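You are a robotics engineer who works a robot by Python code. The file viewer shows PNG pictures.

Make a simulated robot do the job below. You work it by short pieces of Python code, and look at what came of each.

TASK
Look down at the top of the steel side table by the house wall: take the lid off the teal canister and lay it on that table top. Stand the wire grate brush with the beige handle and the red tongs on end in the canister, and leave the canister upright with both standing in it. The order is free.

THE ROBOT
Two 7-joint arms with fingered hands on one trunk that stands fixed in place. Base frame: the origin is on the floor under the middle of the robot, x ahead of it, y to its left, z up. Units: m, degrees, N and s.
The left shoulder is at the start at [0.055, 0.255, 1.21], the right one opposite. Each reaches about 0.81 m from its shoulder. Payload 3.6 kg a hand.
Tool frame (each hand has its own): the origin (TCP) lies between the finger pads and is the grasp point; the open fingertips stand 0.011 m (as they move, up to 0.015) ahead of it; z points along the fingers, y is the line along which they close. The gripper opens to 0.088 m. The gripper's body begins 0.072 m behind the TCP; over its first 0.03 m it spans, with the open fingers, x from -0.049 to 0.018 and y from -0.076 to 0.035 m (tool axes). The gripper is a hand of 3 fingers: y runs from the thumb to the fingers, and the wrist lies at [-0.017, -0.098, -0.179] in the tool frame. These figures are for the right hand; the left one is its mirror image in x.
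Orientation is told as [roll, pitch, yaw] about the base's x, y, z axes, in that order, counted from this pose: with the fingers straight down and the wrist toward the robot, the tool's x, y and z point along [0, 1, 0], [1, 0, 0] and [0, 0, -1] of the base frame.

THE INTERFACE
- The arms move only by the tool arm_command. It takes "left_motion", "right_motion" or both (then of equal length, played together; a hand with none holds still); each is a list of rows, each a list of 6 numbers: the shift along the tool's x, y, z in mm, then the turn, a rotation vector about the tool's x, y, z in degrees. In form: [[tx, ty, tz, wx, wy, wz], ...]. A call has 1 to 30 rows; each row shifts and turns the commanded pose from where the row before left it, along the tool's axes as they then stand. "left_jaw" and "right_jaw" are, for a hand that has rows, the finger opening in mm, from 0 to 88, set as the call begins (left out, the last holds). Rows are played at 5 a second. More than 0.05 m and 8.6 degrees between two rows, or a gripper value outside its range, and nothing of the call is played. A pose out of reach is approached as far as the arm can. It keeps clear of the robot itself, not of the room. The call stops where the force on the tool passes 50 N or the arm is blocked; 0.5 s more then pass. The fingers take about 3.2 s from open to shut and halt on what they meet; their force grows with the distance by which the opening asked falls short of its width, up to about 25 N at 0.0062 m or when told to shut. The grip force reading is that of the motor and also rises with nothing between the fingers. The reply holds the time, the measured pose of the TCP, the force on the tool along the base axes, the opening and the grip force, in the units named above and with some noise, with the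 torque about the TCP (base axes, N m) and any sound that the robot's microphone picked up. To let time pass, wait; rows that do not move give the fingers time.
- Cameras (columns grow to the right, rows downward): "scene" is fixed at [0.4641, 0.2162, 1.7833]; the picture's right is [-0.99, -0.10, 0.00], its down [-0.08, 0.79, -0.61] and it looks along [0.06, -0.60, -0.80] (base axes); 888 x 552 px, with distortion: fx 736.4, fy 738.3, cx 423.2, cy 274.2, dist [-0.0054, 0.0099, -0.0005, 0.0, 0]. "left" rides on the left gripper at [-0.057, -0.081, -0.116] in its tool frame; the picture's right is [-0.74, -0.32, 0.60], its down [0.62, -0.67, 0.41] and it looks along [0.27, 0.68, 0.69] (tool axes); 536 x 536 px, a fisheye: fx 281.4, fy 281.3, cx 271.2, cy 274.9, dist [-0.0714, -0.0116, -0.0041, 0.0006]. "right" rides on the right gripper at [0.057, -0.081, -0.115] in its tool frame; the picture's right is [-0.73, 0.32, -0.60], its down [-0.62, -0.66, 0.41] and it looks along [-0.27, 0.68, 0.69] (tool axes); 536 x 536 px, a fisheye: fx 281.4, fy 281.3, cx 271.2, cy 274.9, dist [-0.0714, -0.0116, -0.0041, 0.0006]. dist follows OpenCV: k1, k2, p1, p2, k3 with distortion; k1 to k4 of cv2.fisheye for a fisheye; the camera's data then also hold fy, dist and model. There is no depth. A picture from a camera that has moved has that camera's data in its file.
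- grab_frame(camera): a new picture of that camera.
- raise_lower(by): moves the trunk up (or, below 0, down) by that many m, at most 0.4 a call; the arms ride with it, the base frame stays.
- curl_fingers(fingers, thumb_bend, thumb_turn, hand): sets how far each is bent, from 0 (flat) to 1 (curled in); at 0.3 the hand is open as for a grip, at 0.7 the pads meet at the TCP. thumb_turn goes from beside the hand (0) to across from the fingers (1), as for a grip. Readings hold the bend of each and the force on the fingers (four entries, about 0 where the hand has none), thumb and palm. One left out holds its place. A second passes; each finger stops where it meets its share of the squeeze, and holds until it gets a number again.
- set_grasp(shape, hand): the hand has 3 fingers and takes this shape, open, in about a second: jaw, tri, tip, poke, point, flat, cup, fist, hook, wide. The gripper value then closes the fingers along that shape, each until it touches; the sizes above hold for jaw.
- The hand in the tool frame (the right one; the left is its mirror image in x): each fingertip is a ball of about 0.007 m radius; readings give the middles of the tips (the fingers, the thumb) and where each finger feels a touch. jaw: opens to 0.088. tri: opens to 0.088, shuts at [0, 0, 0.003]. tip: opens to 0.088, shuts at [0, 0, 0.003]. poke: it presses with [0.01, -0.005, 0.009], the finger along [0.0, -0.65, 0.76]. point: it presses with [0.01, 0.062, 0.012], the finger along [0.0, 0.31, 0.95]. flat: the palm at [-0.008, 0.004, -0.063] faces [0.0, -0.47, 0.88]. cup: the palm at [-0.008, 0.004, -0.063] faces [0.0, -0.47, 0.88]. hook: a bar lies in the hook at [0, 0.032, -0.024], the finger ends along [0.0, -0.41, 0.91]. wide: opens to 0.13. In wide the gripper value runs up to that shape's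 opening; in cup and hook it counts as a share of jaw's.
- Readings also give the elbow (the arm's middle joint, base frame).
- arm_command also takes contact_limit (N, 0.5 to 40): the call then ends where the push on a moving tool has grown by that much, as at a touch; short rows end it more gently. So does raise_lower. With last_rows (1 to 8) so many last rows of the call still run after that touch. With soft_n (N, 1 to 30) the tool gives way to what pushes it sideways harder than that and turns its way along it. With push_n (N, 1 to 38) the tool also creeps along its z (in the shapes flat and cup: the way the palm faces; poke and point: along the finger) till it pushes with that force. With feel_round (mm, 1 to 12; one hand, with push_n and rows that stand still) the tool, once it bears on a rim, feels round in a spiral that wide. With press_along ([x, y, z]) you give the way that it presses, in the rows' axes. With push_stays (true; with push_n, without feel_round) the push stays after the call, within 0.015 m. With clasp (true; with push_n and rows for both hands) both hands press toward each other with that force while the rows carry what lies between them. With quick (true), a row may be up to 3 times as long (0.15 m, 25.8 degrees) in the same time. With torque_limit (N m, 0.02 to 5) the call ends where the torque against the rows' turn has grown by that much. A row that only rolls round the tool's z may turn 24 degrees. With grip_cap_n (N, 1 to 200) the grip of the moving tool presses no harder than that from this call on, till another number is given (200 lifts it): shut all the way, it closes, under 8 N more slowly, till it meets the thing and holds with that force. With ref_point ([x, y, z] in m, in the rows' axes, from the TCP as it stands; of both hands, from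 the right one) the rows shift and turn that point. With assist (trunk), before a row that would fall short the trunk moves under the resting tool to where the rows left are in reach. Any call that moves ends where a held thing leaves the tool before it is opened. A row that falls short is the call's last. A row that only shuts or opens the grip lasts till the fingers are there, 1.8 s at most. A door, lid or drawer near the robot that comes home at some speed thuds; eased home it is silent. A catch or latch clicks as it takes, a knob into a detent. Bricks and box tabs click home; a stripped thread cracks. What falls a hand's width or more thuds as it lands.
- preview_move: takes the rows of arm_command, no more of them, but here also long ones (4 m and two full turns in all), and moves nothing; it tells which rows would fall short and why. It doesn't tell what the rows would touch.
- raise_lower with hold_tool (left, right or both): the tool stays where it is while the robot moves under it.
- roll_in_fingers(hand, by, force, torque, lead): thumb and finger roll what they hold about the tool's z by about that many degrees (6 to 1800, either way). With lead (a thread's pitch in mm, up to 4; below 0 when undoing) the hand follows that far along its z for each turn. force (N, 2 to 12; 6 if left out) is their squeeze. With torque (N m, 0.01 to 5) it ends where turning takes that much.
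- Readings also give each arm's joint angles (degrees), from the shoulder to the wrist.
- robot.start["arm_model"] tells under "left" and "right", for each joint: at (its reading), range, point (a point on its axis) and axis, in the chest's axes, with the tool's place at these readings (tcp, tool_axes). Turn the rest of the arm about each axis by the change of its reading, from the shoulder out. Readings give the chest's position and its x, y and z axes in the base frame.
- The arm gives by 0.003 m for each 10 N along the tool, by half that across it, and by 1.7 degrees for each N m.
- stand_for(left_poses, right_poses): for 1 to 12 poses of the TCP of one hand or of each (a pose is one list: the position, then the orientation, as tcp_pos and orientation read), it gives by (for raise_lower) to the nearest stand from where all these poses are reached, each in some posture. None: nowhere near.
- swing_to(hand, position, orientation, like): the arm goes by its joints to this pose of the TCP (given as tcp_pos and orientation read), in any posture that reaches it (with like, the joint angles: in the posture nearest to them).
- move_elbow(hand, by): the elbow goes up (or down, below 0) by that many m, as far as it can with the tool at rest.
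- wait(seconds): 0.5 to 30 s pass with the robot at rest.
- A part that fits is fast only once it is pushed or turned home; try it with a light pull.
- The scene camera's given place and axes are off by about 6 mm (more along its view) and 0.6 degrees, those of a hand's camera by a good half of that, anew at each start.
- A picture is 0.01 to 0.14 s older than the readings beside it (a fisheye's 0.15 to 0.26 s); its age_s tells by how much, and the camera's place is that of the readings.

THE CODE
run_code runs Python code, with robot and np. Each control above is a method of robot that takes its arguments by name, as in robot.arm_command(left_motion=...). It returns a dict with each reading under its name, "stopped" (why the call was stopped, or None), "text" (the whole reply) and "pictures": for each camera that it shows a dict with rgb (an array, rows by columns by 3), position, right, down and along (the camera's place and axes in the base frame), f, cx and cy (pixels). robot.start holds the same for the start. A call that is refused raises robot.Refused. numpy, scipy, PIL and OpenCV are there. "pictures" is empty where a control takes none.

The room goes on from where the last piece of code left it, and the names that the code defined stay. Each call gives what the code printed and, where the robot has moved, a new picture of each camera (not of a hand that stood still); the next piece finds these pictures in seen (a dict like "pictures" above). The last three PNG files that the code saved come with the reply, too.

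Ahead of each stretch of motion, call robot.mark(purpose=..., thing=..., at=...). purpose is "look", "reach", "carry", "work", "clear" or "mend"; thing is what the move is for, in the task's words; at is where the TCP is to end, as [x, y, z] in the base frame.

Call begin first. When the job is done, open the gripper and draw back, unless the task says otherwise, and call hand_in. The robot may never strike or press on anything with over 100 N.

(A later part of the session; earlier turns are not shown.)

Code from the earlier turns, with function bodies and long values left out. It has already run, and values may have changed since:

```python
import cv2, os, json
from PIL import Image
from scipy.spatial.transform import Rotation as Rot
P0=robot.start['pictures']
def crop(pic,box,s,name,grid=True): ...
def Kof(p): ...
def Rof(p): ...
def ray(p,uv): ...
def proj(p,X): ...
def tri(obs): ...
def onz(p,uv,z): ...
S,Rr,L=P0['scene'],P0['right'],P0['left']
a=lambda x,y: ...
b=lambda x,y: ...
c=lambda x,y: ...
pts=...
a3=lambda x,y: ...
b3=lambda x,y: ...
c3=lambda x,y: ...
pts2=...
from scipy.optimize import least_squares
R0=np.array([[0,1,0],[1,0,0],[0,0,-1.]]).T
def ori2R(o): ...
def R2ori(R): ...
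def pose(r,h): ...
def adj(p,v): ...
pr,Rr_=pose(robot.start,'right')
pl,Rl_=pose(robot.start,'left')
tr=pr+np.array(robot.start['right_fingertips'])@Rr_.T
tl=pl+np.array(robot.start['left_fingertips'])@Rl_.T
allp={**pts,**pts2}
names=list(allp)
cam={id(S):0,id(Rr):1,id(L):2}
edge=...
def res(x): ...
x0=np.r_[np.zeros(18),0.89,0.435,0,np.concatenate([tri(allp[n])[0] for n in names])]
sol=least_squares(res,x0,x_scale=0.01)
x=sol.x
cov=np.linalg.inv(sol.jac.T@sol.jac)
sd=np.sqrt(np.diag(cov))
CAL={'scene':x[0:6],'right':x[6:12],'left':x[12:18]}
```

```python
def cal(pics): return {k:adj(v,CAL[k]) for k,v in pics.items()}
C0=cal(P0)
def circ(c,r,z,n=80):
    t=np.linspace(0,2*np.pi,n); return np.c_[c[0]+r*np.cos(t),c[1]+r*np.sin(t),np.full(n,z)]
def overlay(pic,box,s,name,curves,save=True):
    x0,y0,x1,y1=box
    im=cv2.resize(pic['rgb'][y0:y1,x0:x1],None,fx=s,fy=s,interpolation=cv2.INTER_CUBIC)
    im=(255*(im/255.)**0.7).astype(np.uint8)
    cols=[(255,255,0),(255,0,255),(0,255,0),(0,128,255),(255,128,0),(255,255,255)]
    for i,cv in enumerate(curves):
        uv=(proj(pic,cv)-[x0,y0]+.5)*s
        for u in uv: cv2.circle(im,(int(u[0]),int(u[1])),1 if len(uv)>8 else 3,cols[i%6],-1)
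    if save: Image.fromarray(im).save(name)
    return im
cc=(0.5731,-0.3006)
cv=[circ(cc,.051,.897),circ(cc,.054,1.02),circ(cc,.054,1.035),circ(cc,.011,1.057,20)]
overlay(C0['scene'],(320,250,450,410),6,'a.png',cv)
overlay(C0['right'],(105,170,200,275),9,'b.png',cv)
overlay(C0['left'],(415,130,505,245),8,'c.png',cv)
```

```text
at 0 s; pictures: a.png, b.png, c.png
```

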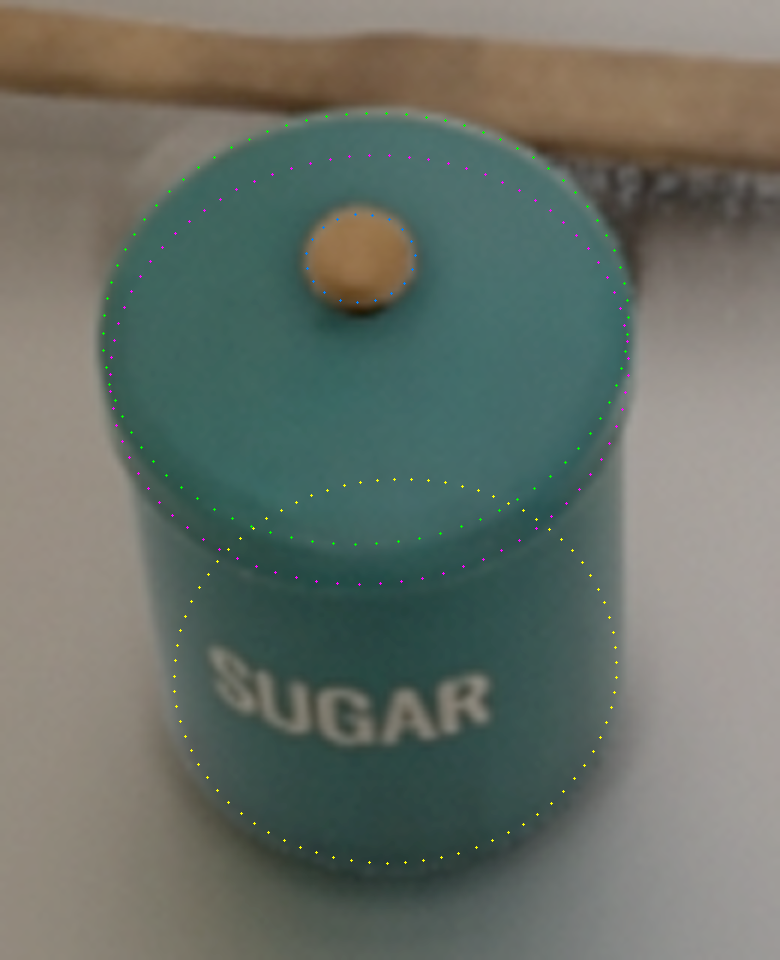

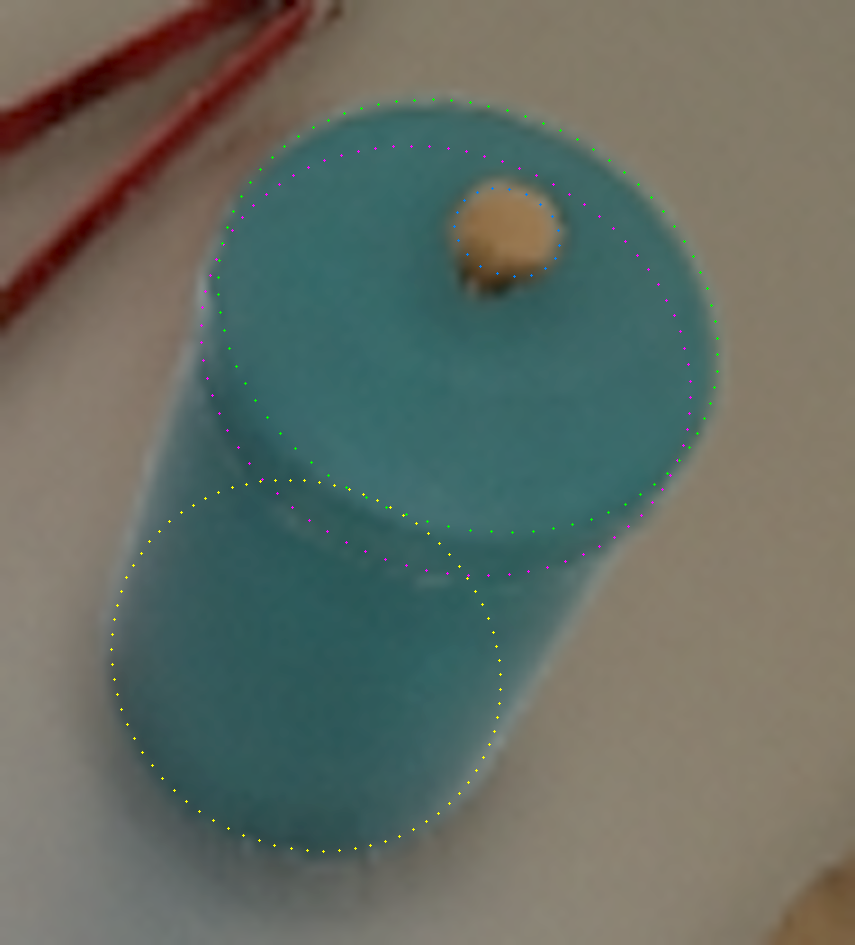

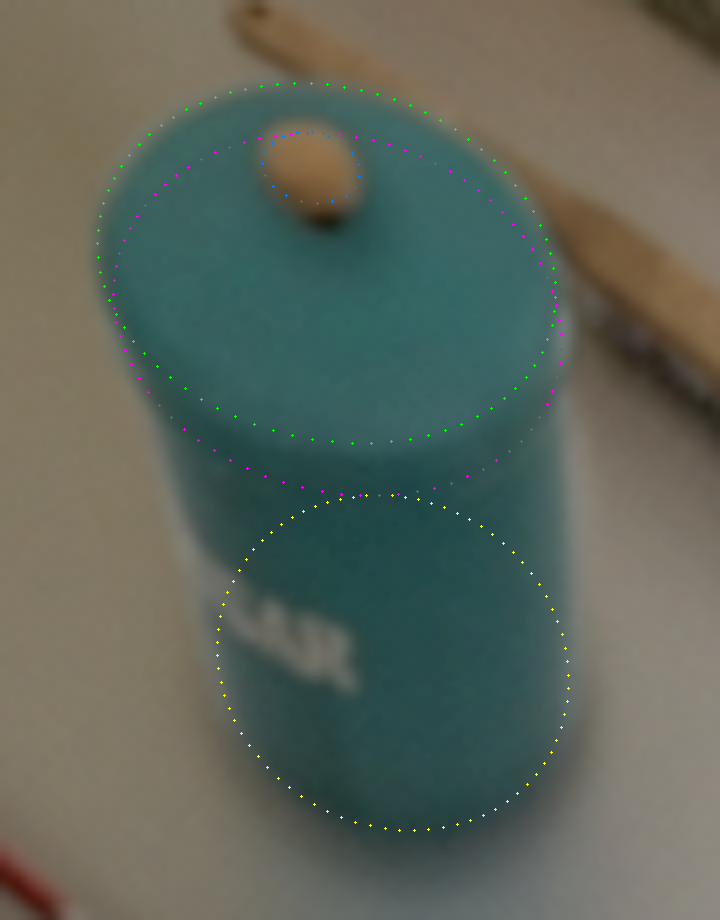

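```python
def Rz(d): return Rot.from_euler('z',d,degrees=True).as_matrix()
def Ry(d): return Rot.from_euler('y',d,degrees=True).as_matrix()
def Rx(d): return Rot.from_euler('x',d,degrees=True).as_matrix()
import warnings; warnings.filterwarnings('ignore')
def PO(p,R): return [float(v) for v in list(p)+list(R2ori(R))]
tests={'knob':PO([.573,-.3,1.058],R0),
'lid':PO([.51,-.56,.936],R0),
'brush-90':PO([.65,-.446,.93],Rz(-90)@R0),
'brush+90':PO([.65,-.446,.93],Rz(90)@R0),
'tongs-90':PO([.66,-.155,.912],Rz(-90)@R0),
'tongs+90':PO([.66,-.155,.912],Rz(90)@R0),
'in':PO([.573,-.3,1.08],Ry(-89)@Rz(-90)@R0),
'over':PO([.573,-.3,1.25],Ry(-89)@Rz(-90)@R0),
}
for k,v in tests.items():
    print(k,np.round(v,2),robot.stand_for(right_poses=[v]))
print(robot.stand_for(right_poses=[tests[k] for k in ['knob','lid','brush-90','tongs-90','in','over']]))
for xx in (.68,.7,.72,.75,.8,.85):
    print(xx,robot.stand_for(right_poses=[PO([xx,-.155,.912],Rz(-90)@R0)]))
```

```text
knob [ 0.57 -0.3   1.06  0.    0.    0.  ] {'stopped': None, 'text': 'by: 0.0', 'by': 0.0, 'pictures': {}}
lid [ 0.51 -0.56  0.94  0.    0.    0.  ] {'stopped': None, 'text': 'by: -0.1', 'by': -0.1, 'pictures': {}}
brush-90 [  0.65  -0.45   0.93   0.     0.   -90.  ] {'stopped': None, 'text': 'by: -0.3', 'by': -0.3, 'pictures': {}}
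brush+90 [ 0.65 -0.45  0.93  0.    0.   90.  ] {'stopped': None, 'text': 'by: None', 'by': None, 'pictures': {}}
tongs-90 [  0.66  -0.16   0.91   0.     0.   -90.  ] {'stopped': None, 'text': 'by: -0.3', 'by': -0.3, 'pictures': {}}
tongs+90 [ 0.66 -0.16  0.91  0.    0.   90.  ] {'stopped': None, 'text': 'by: -0.3', 'by': -0.3, 'pictures': {}}
in [  0.57  -0.3    1.08  89.    -0.   -90.  ] {'stopped': None, 'text': 'by: 0.0', 'by': 0.0, 'pictures': {}}
over [  0.57  -0.3    1.25  89.    -0.   -90.  ] {'stopped': None, 'text': 'by: 0.0', 'by': 0.0, 'pictures': {}}
{'stopped': None, 'text': 'by: -0.3', 'by': -0.3, 'pictures': {}}
0.68 {'stopped': None, 'text': 'by: -0.3', 'by': -0.3, 'pictures': {}}
0.7 {'stopped': None, 'text': 'by: None', 'by': None, 'pictures': {}}
0.72 {'stopped': None, 'text': 'by: None', 'by': None, 'pictures': {}}
0.75 {'stopped': None, 'text': 'by: None', 'by': None, 'pictures': {}}
0.8 {'stopped': None, 'text': 'by: None', 'by': None, 'pictures': {}}
0.85 {'stopped': None, 'text': 'by: None', 'by': None, 'pictures': {}}
at 0 s; pictures: scene
```

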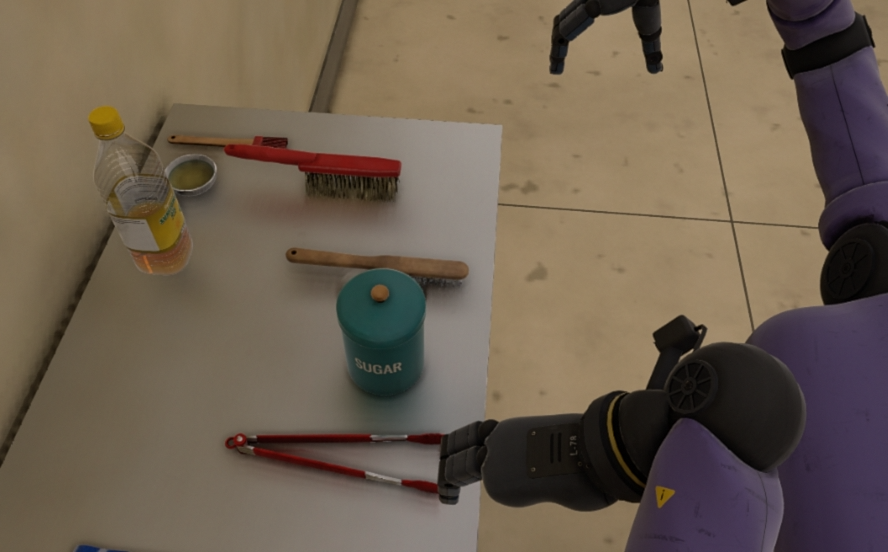

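```python
def topview(pic,z,xr=(0.40,1.02),yr=(-0.82,0.1),res=0.001,name=None,step=0.05):
    xs=np.arange(xr[1],xr[0],-res); ys=np.arange(yr[1],yr[0],-res)
    X,Y=np.meshgrid(xs,ys,indexing='ij')
    uv=proj(pic,np.c_[X.ravel(),Y.ravel(),np.full(X.size,z)]).reshape(*X.shape,2).astype(np.float32)
    im=cv2.remap(pic['rgb'],uv[...,0],uv[...,1],cv2.INTER_CUBIC)
    im=(255*(im/255.)**0.7).astype(np.uint8)
    for xx in np.arange(np.ceil(xr[0]/step)*step,xr[1],step):
        r=int(round((xr[1]-xx)/res)); cv2.putText(im,'%.2f'%xx,(0,r+4),0,0.35,(255,255,0),1)
        for yy in np.arange(np.ceil(yr[0]/step)*step,yr[1],step):
            c_=int(round((yr[1]-yy)/res)); cv2.circle(im,(c_,r),1,(0,255,255),-1); cv2.putText(im,'%.2f'%yy,(c_-18,10),0,0.35,(255,255,0),1)
    if name: Image.fromarray(im).save(name)
    return im
topview(C0['scene'],0.897,name='a.png')
ims=[topview(C0[k],z,(0.44,0.78),(-0.5,-0.39),0.0004,step=.02) for k,z in (('scene',.93),('right',.932),('left',.93))]
Image.fromarray(np.hstack(ims)).save('b.png')
ims=[topview(C0[k],0.911,(0.44,0.78),(-0.21,-0.10),0.0004,step=.02) for k in ('scene','right','left')]
Image.fromarray(np.hstack(ims)).save('c.png')
AM=robot.start['arm_model']
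def fk(h,q,chest):
    m=AM[h]; R=np.eye(3); t=np.zeros(3); P=[]
    for i in range(7):
        pt=np.array(m['point'][i]); ax=np.array(m['axis'][i]); ax=ax/np.linalg.norm(ax)
        P.append(R@pt+t)
        Ri=Rot.from_rotvec(ax*np.radians(q[i]-m['at'][i])).as_matrix()
        t=t+R@(pt-Ri@pt); R=R@Ri
    cp,cR=chest
    return cp+cR@(R@np.array(m['tcp'])+t), cR@R@np.array(m['tool_axes']).T, np.array([cp+cR@p for p in P])
def chest_of(r): return np.array(r['chest position']),np.array(r['chest axes']).T
def ik(h,p,R,q0,chest,w=0.0003):
    rg=np.array(AM[h]['range']); q0=np.clip(q0,rg[:,0]+.5,rg[:,1]-.5)
    def f(q):
        pp,RR,_=fk(h,q,chest)
        return np.r_[(pp-p)*10,Rot.from_matrix(RR@R.T).as_rotvec()*3,(q-q0)*w]
    s=least_squares(f,q0,bounds=(rg[:,0],rg[:,1]))
    return s.x,np.linalg.norm(s.fun[:3])/10,np.degrees(np.linalg.norm(s.fun[3:6])/3)
ch=chest_of(robot.start); q0=np.array(robot.start['right_joint angles'])
print(fk('right',q0,ch)[0])
for k,v in tests.items():
    print(k,ik('right',np.array(v[:3]),ori2R(v[3:]),q0,ch))
```

```text
[ 0.3357 -0.4606  1.2898]
knob (array([-48.4236, 131.91  ,  44.4986, 101.628 ,  77.6468, -45.3369,  58.7817]), np.float64(2.3754333485664064e-05), np.float64(0.003022368377687938))
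lid (array([ 22.9185,  59.799 ,  -1.7114,  82.6477,  62.1747, -65.6284,  -6.0641]), np.float64(2.5199350336759583e-05), np.float64(0.0011829950553705728))
brush-90 (array([ 73.5316,  19.0303, -39.4367,  31.6931,   6.1106, -93.0872,  90.3558]), np.float64(0.00012961386531336973), np.float64(0.01617258498541564))
brush+90 (array([  80.622 ,   27.2989,  -22.9428,   11.2152,   62.6818,  -93.7147, -111.4731]), np.float64(0.05499968794793976), np.float64(7.159020592713946))
tongs-90 (array([ 80.1817, -14.0338, -51.1365,  11.287 ,  11.7481, -95.4059, 112.752 ]), np.float64(0.01924107854667718), np.float64(2.48216782125808))
tongs+90 (array([ 79.2778,   1.6812, -20.662 ,  11.3286,  57.3993, -81.7844, -91.7635]), np.float64(0.02010001626472286), np.float64(2.5938022819437747))
in (array([ 26.326 ,  22.5916, -29.0451, 115.3566, -49.0479, -79.9792, 148.9777]), np.float64(4.166338776069344e-05), np.float64(0.011895100567310453))
over (array([ 49.4083,  20.0999, -25.3328, 121.8694, -35.292 , -95.2984, 125.9567]), np.float64(3.616367371365843e-05), np.float64(0.009399334750501283))
at 0 s; pictures: a.png, b.png, c.png
```

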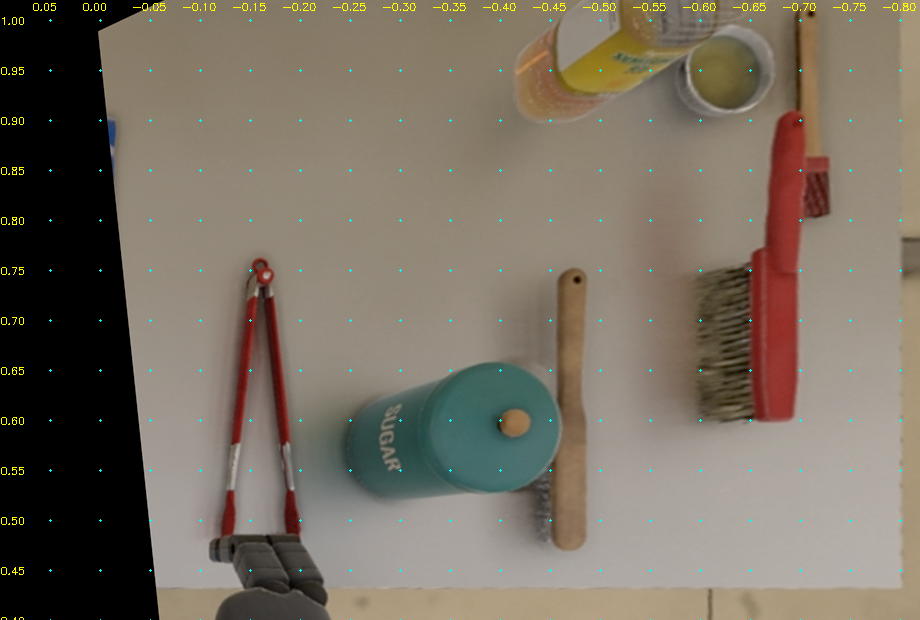

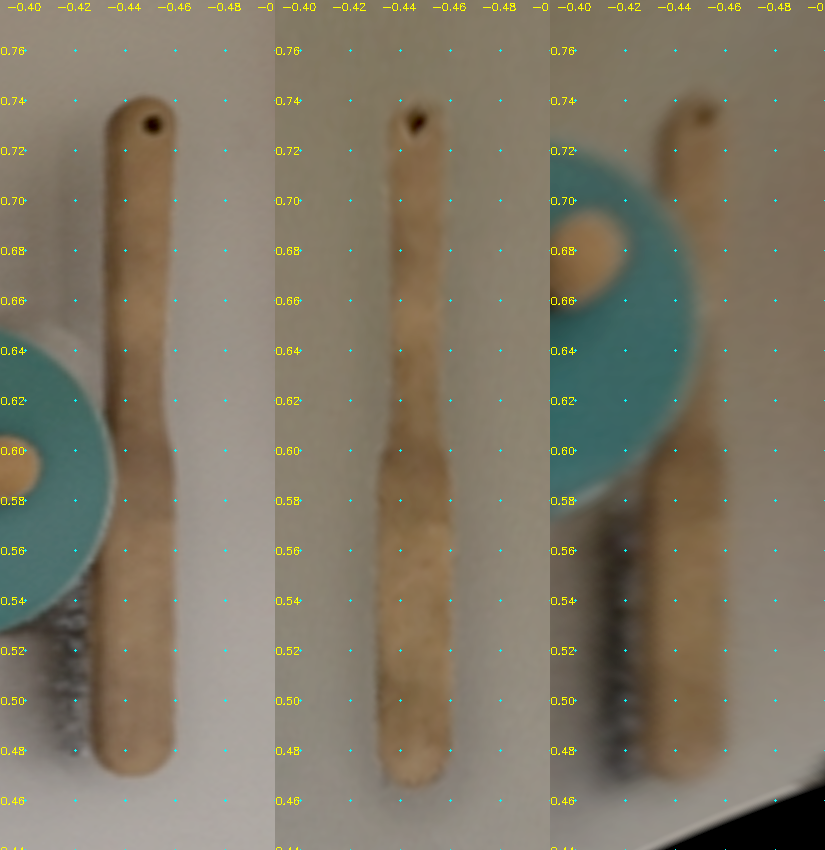

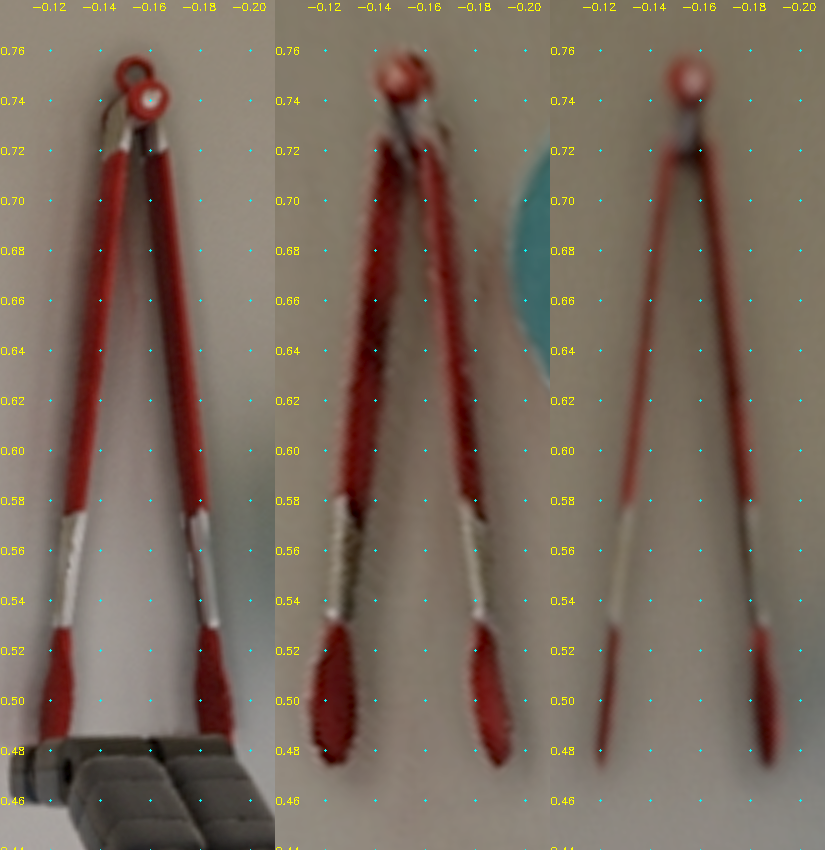

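```python
def Rb(th): return Ry(-th)@Rz(90)@R0
def Rt(th): return Ry(-th)@Rz(-90)@R0
for th in (25,30,35,40,45):
    print('brush',th,[(xx,robot.stand_for(right_poses=[PO([xx,-.446,.926],Rb(th))])['by']) for xx in (.62,.63,.64,.65,.66,.67,.68,.69)])
for th in (10,15,20,25):
    print('tongs',th,[(xx,robot.stand_for(right_poses=[PO([xx,-.155,.913],Rt(th))])['by']) for xx in (.64,.65,.66,.67,.68,.69)])
```

```text
brush 25 [(0.62, -0.3), (0.63, -0.3), (0.64, -0.3), (0.65, -0.3), (0.66, -0.3), (0.67, -0.3), (0.68, -0.3), (0.69, None)]
brush 30 [(0.62, -0.3), (0.63, -0.3), (0.64, -0.3), (0.65, -0.3), (0.66, -0.3), (0.67, -0.3), (0.68, -0.3), (0.69, -0.3)]
brush 35 [(0.62, -0.3), (0.63, -0.3), (0.64, -0.3), (0.65, -0.3), (0.66, -0.3), (0.67, -0.3), (0.68, -0.3), (0.69, -0.3)]
brush 40 [(0.62, -0.3), (0.63, -0.3), (0.64, -0.3), (0.65, -0.3), (0.66, -0.3), (0.67, -0.3), (0.68, -0.3), (0.69, -0.3)]
brush 45 [(0.62, -0.2), (0.63, -0.3), (0.64, -0.3), (0.65, -0.3), (0.66, -0.3), (0.67, -0.3), (0.68, -0.3), (0.69, -0.3)]
tongs 10 [(0.64, -0.3), (0.65, -0.3), (0.66, -0.3), (0.67, -0.3), (0.68, -0.3), (0.69, -0.3)]
tongs 15 [(0.64, -0.3), (0.65, -0.3), (0.66, -0.3), (0.67, -0.3), (0.68, -0.3), (0.69, -0.3)]
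tongs 20 [(0.64, -0.2), (0.65, -0.3), (0.66, -0.3), (0.67, -0.3), (0.68, -0.3), (0.69, -0.3)]
tongs 25 [(0.64, -0.2), (0.65, -0.2), (0.66, -0.3), (0.67, -0.3), (0.68, -0.3), (0.69, -0.3)]
at 0 s; pictures: scene
```

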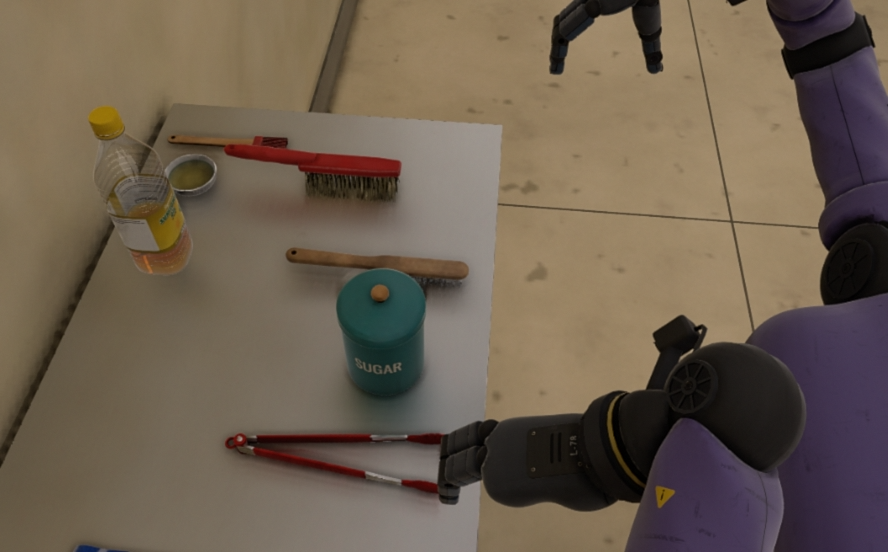

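```python
from scipy.spatial.transform import Slerp
CMD={h:pose(robot.start,h) for h in ('left','right')}
def rows_between(seq,start):
    rows=[]; p,R=start
    for p2,R2 in seq:
        rows.append([float(v) for v in np.r_[R.T@(np.array(p2)-p)*1000,Rot.from_matrix(R.T@R2).as_rotvec(degrees=True)]]); p,R=np.array(p2,float),R2
    return rows
def prev(seq,h='right'):
    r=robot.preview_move(**{h+'_motion':rows_between(seq,CMD[h])}); return r['text']
print(prev([([.573,-.3,1.058],R0)]))
print(prev([([.573,-.3,1.058],R0),([.51,-.56,.936],R0)]))
print(prev([([.573,-.3,1.058],R0),([.66,-.155,.913],Rt(25))]))
print(prev([([.573,-.3,1.058],R0),([.64,-.446,.926],Rb(40))]))
print(prev([([.573,-.3,1.058],R0),([.66,-.446,.926],Rb(30))]))
```

```text
every row is in reach
right fingertips at the last pose, as now bent (base frame): [[0.622, -0.288, 1.056], [0.622, -0.308, 1.056], [0.52, -0.298, 1.058]]
every row is in reach
right fingertips at the last pose, as now bent (base frame): [[0.559, -0.548, 0.934], [0.559, -0.568, 0.934], [0.457, -0.559, 0.936]]
right hand would fall short: row 2 (row 2: joint 1, 2 at its end (1 is at the shoulder); short by 0.127 m and 53.0 degrees; another posture of the arm reaches the last pose; with assist the robot looks for a place from which the rows are in reach)
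right fingertips at the last pose, as now bent (base frame): [[0.668, -0.204, 0.915], [0.65, -0.204, 0.906], [0.658, -0.102, 0.912]]
right hand would fall short: row 2 (row 2: joint 1, 5 at its end (1 is at the shoulder); short by 0.062 m and 28.0 degrees; another posture of the arm reaches the last pose; with assist the robot looks for a place from which the rows are in reach)
right fingertips at the last pose, as now bent (base frame): [[0.632, -0.393, 0.918], [0.647, -0.393, 0.931], [0.639, -0.495, 0.926]]
right hand would fall short: row 2 (row 2: joint 1, 5 at its end (1 is at the shoulder); short by 0.072 m and 31.0 degrees; the last pose is in reach with the trunk moved by -0.15 m; with assist the robot looks for a place from which the rows are in reach)
right fingertips at the last pose, as now bent (base frame): [[0.651, -0.393, 0.919], [0.668, -0.393, 0.929], [0.658, -0.495, 0.926]]
at 0 s; pictures: scene
```

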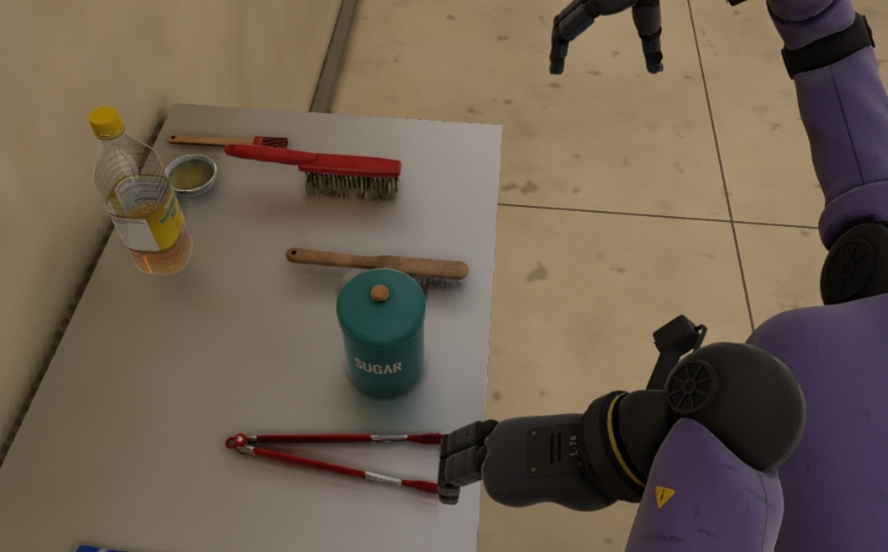

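```python
import re,time
def need(p,R):
    t=prev([(p,R)])
    m=re.search(r'trunk moved by (\S+)',t)
    return m.group(1) if m else ('0' if ('every row' in t or 'another posture' in t) else 'no')
t0=time.time()
for th in (15,20,25,30):
    print('brush',th,[(xx,need([xx,-.446,.926],Rb(th))) for xx in (.65,.66,.67,.68,.69,.70)])
for th in (10,20):
    print('tongs',th,[(xx,need([xx,-.155,.913],Rt(th))) for xx in (.66,.68,.70,.72)])
print(time.time()-t0)
```

```text
brush 15 [(0.65, '-0.1'), (0.66, '-0.15'), (0.67, '-0.2'), (0.68, '-0.2'), (0.69, '-0.25'), (0.7, 'no')]
brush 20 [(0.65, '-0.1'), (0.66, '-0.1'), (0.67, '-0.15'), (0.68, '-0.15'), (0.69, '-0.2'), (0.7, '-0.25')]
brush 25 [(0.65, '-0.05'), (0.66, '-0.2'), (0.67, '-0.1'), (0.68, '-0.1'), (0.69, '-0.15'), (0.7, '-0.2')]
brush 30 [(0.65, '0'), (0.66, '-0.15'), (0.67, '-0.05'), (0.68, '-0.1'), (0.69, '-0.1'), (0.7, '-0.15')]
tongs 10 [(0.66, '0'), (0.68, '-0.05'), (0.7, '-0.1'), (0.72, '-0.15')]
tongs 20 [(0.66, '0'), (0.68, '0'), (0.7, '-0.15'), (0.72, '-0.2')]
6.678443431854248
at 0 s; pictures: scene
```

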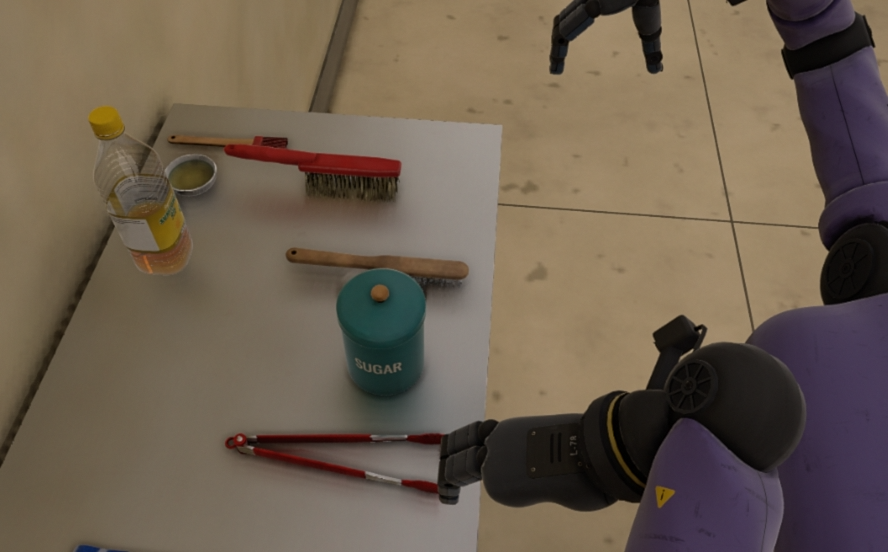

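```python
robot.mark(purpose='reach',thing='lid of the teal canister',at=[0.573,-0.30,1.058])
r=robot.raise_lower(by=-0.18); print(r['text']); LAST=r
```

```text
time_s: 2.7
left_tcp_pos: [0.4137, -0.0057, 1.0558]
left_orientation: [0.2, 0.2, 0.1]
left_force: [0.7, 0.0, -1.3]
left_moment: [0.02, 0.01, -0.01]
left_finger_gap: 0.0875
left_gripper_force: 0.2
left_shape: jaw
left_bend: [0.3, 0.3, 0.97]
left_finger forces: [0.0, 0.0, 0.0, 0.0, 0.0, 0.1]
left_fingertips: [[-0.0095, 0.0511, 0.0029], [0.0101, 0.0514, 0.003], [-0.0003, -0.051, 0.0012]]
left_joint angles: [126.3, 8.4, -66.2, 114.3, 84.1, -115.6, 101.3]
left_elbow: [0.4015, 0.2746, 1.1549]
right_tcp_pos: [0.3379, -0.4624, 1.1066]
right_orientation: [0.1, 0.0, -0.1]
right_force: [-0.1, -0.7, 0.4]
right_moment: [0.01, -0.01, -0.03]
right_finger_gap: 0.0877
right_gripper_force: 0.0
right_shape: jaw
right_bend: [0.3, 0.3, 0.97]
right_finger forces: [0.0, 0.0, 0.0, 0.1, 0.0, 0.1]
right_fingertips: [[0.0101, 0.0513, 0.0027], [-0.0101, 0.0516, 0.0031], [-0.0002, -0.0507, 0.0008]]
right_joint angles: [7.0, 86.6, 73.8, 117.3, 101.7, -116.8, 27.1]
right_elbow: [0.1277, -0.5711, 1.0369]
trunk travel left (down, up): [-0.173, 0.585]
chest position: [0.1018, -0.0011, 1.0335]
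chest axes: [[0.9666, 0.0004, -0.2563], [0.0, 1.0, 0.0015], [0.2563, -0.0015, 0.9666]]
at 3 s; pictures: scene, right, left
```

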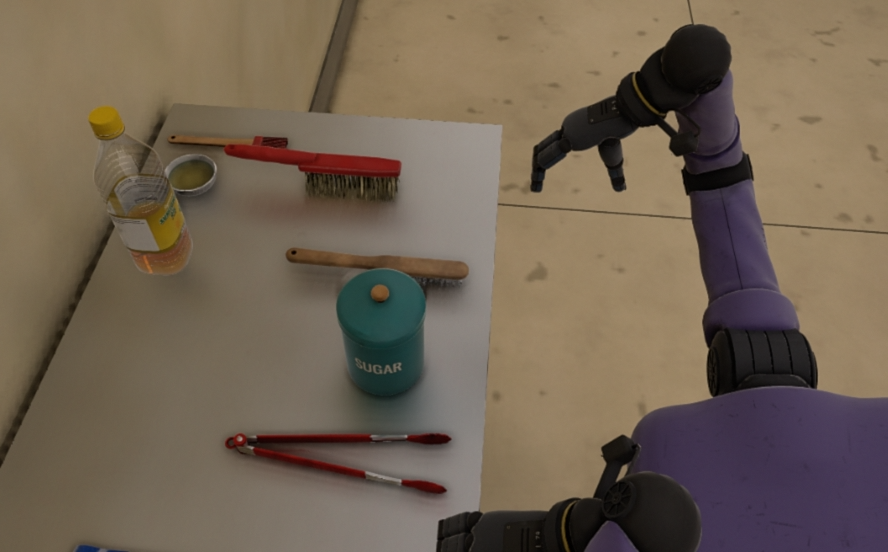

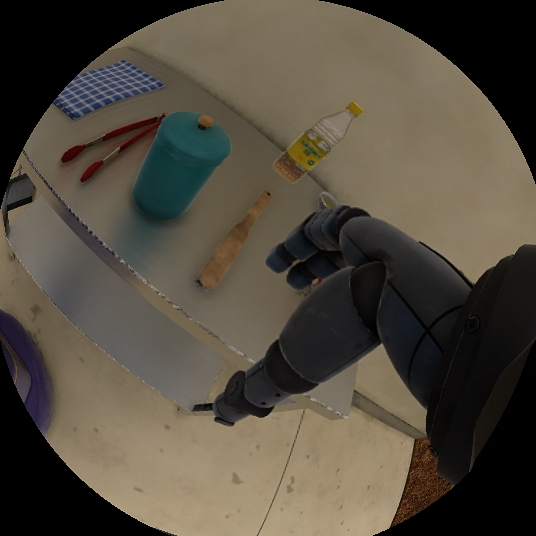

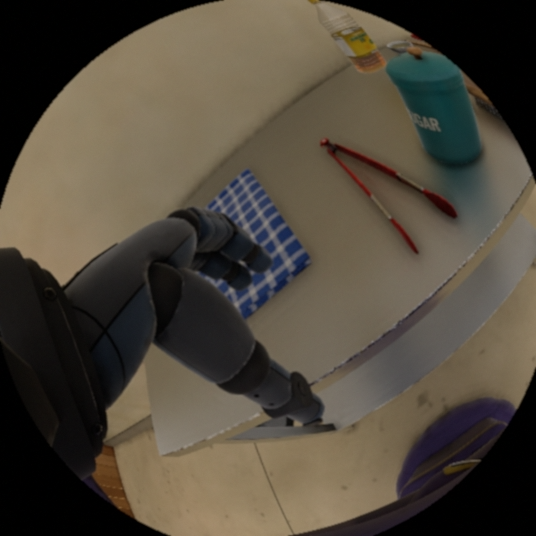

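```python
P1=dict(seen); r1=LAST
crop(P1['right'],(40,90,300,310),5,'a.png')
crop(P1['left'],(300,30,520,270),5,'b.png')
crop(P1['scene'],(510,120,650,210),6,'c.png')
C1=cal(P1)
D=dict(zip(names,x[21:].reshape(-1,3)))
for n in D: print(n,((proj(C1['right'],D[n])[0]-[40,90]+.5)*5).round(),((proj(C1['left'],D[n])[0]-[300,30]+.5)*5).round())
```

```text
knob [856. 124.] [575. 108.]
hole [1174.  489.] [613. 194.]
pivot [652.  94.] [119. 557.]
R_red_end [416. 267.] [486. 732.]
R_tip_start [330. 329.] [615. 811.]
L_red_end [339. 205.] [359. 842.]
L_tip_start [240. 255.] [456. 957.]
R_tip [222. 426.] [778. 934.]
L_tip [123. 327.] [ 583. 1118.]
cap [1611.   70.] [  76. -156.]
cloth_nr [182. 121.] [  51. 1166.]
cloth_fr [647. -55.] [-267.  692.]
tab_nr [1564. 1622.] [1208.  403.]
at 3 s; pictures: a.png, b.png, c.png
```

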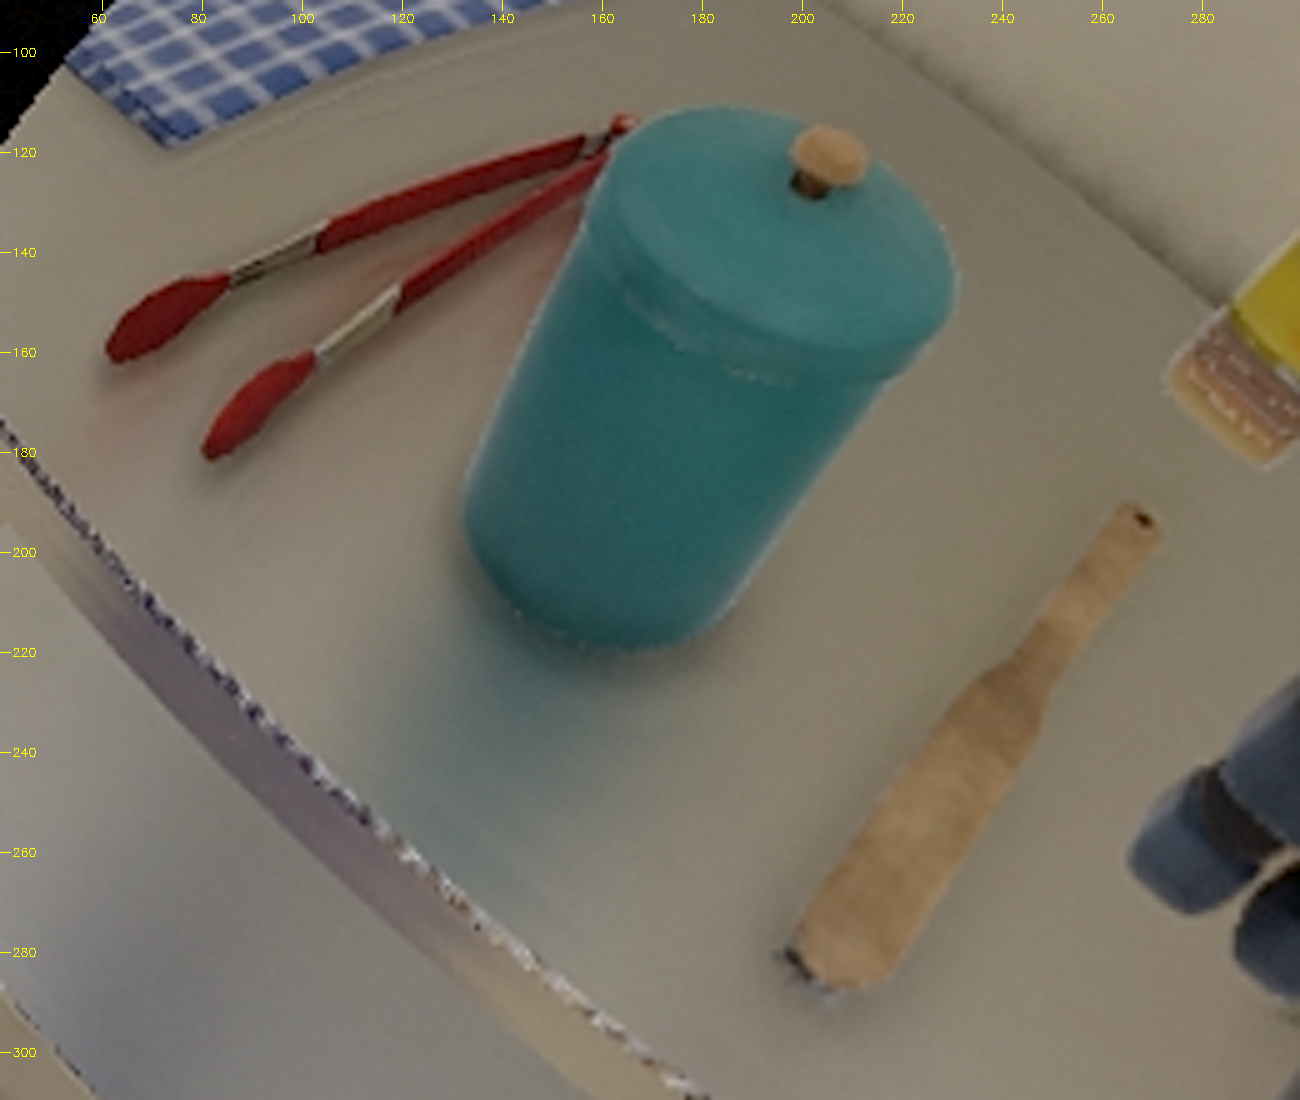

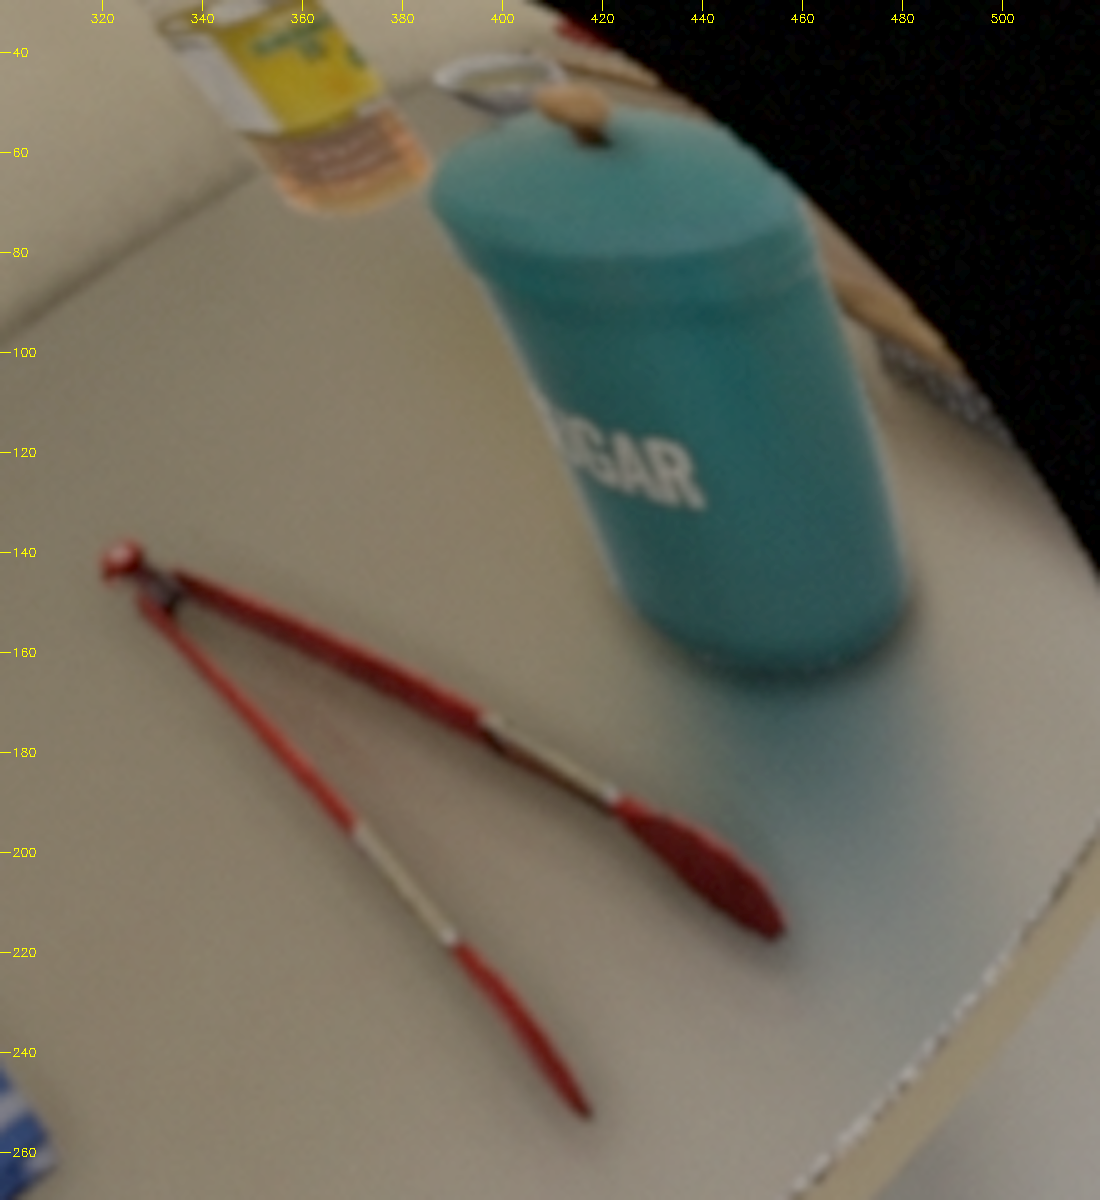

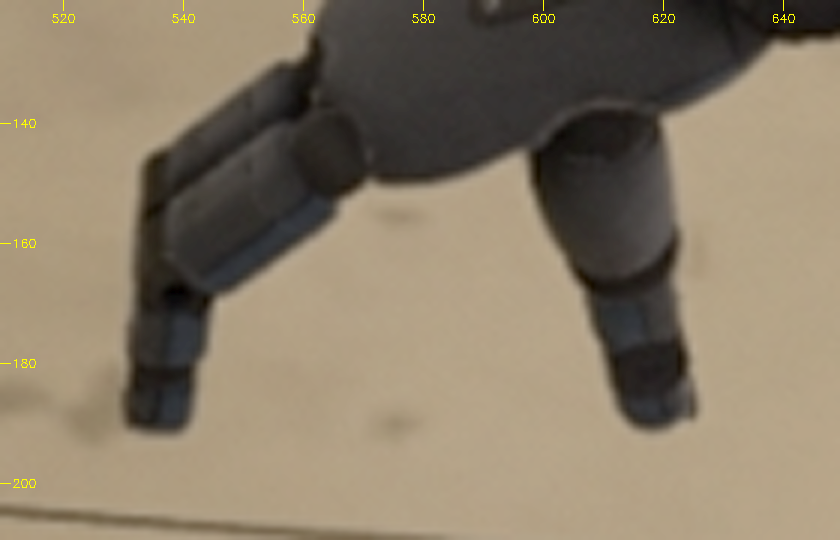

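```python
def grab(k): 
    g=robot.grab_frame(camera=k); return g['pictures'][k]
g=robot.grab_frame(camera='right'); print(g['text']); pr_=g['pictures']['right']
for p in (P1['right'],pr_): print({a_:b_ for a_,b_ in p.items() if a_ in('position','right','down','along','age_s')})
overlay(adj(pr_,CAL['right']),(40,90,300,310),5,'a.png',[np.array(list(D.values()))[:8]]+cv)
```

```text
taken
{'position': array([ 0.2583, -0.4049,  1.2241]), 'right': array([ 0.3176, -0.7362,  0.5977]), 'down': array([-0.6676, -0.6211, -0.4104]), 'along': array([ 0.6734, -0.2687, -0.6888]), 'age_s': 0.255}
{'position': array([ 0.2583, -0.4049,  1.2241]), 'right': array([ 0.3176, -0.7362,  0.5977]), 'down': array([-0.6676, -0.6211, -0.4104]), 'along': array([ 0.6734, -0.2687, -0.6888]), 'age_s': 0.255}
at 3 s; pictures: a.png
```

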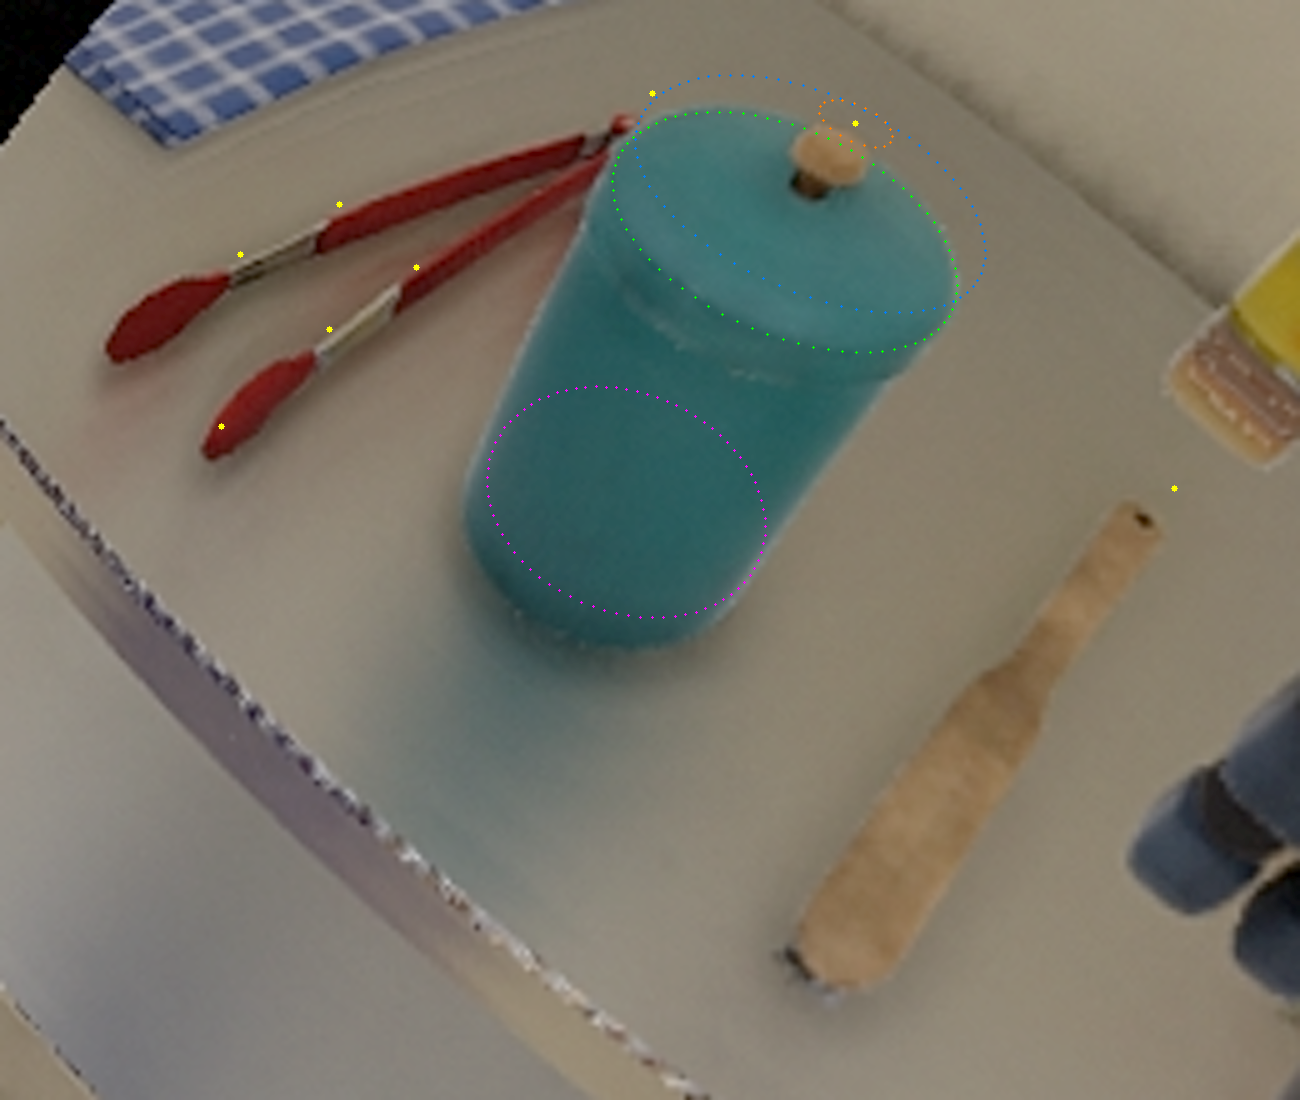

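```python
r1=LAST=robot.wait(seconds=0.5)
def st(r,h='right'):
    print('t',r['time_s'],'stopped',r['stopped'])
    for k in ('tcp_pos','orientation','force','moment','finger_gap','gripper_force','finger forces','fingertips','joint angles','elbow'): print(' ',k,r.get(h+'_'+k))
    for k in r:
        if k not in robot.start and k not in('text',): print('  *',k,r[k])
    print('  chest',r.get('chest position'))
st(r1)
P1={k:grab(k) for k in ('scene','right','left')}; C1=cal(P1)
overlay(C1['right'],(40,90,300,310),5,'a.png',[np.array(list(D.values()))[:8]]+cv)
overlay(C1['left'],(300,30,520,270),5,'b.png',[np.array(list(D.values()))[:8]]+cv)
```

```text
t 3.2 stopped None
  tcp_pos [0.3371, -0.4627, 1.107]
  orientation [0.0, -0.1, -0.2]
  force [-0.4, 0.2, 0.3]
  moment [-0.02, 0.02, 0.02]
  finger_gap 0.0877
  gripper_force 0.0
  finger forces [0.0, 0.0, 0.0, 0.1, 0.0, 0.0]
  fingertips [[0.0101, 0.0513, 0.0027], [-0.0101, 0.0516, 0.0031], [-0.0002, -0.0507, 0.0008]]
  joint angles [7.1, 86.5, 73.6, 117.4, 101.7, -116.7, 27.1]
  elbow [0.1277, -0.5711, 1.0369]
  * left_mean force [0.14, 0.32, 0.28]
  * right_mean force [-0.43, -0.05, 0.07]
  chest [0.101, -0.0004, 1.033]
at 3 s; pictures: scene, a.png, b.png
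```

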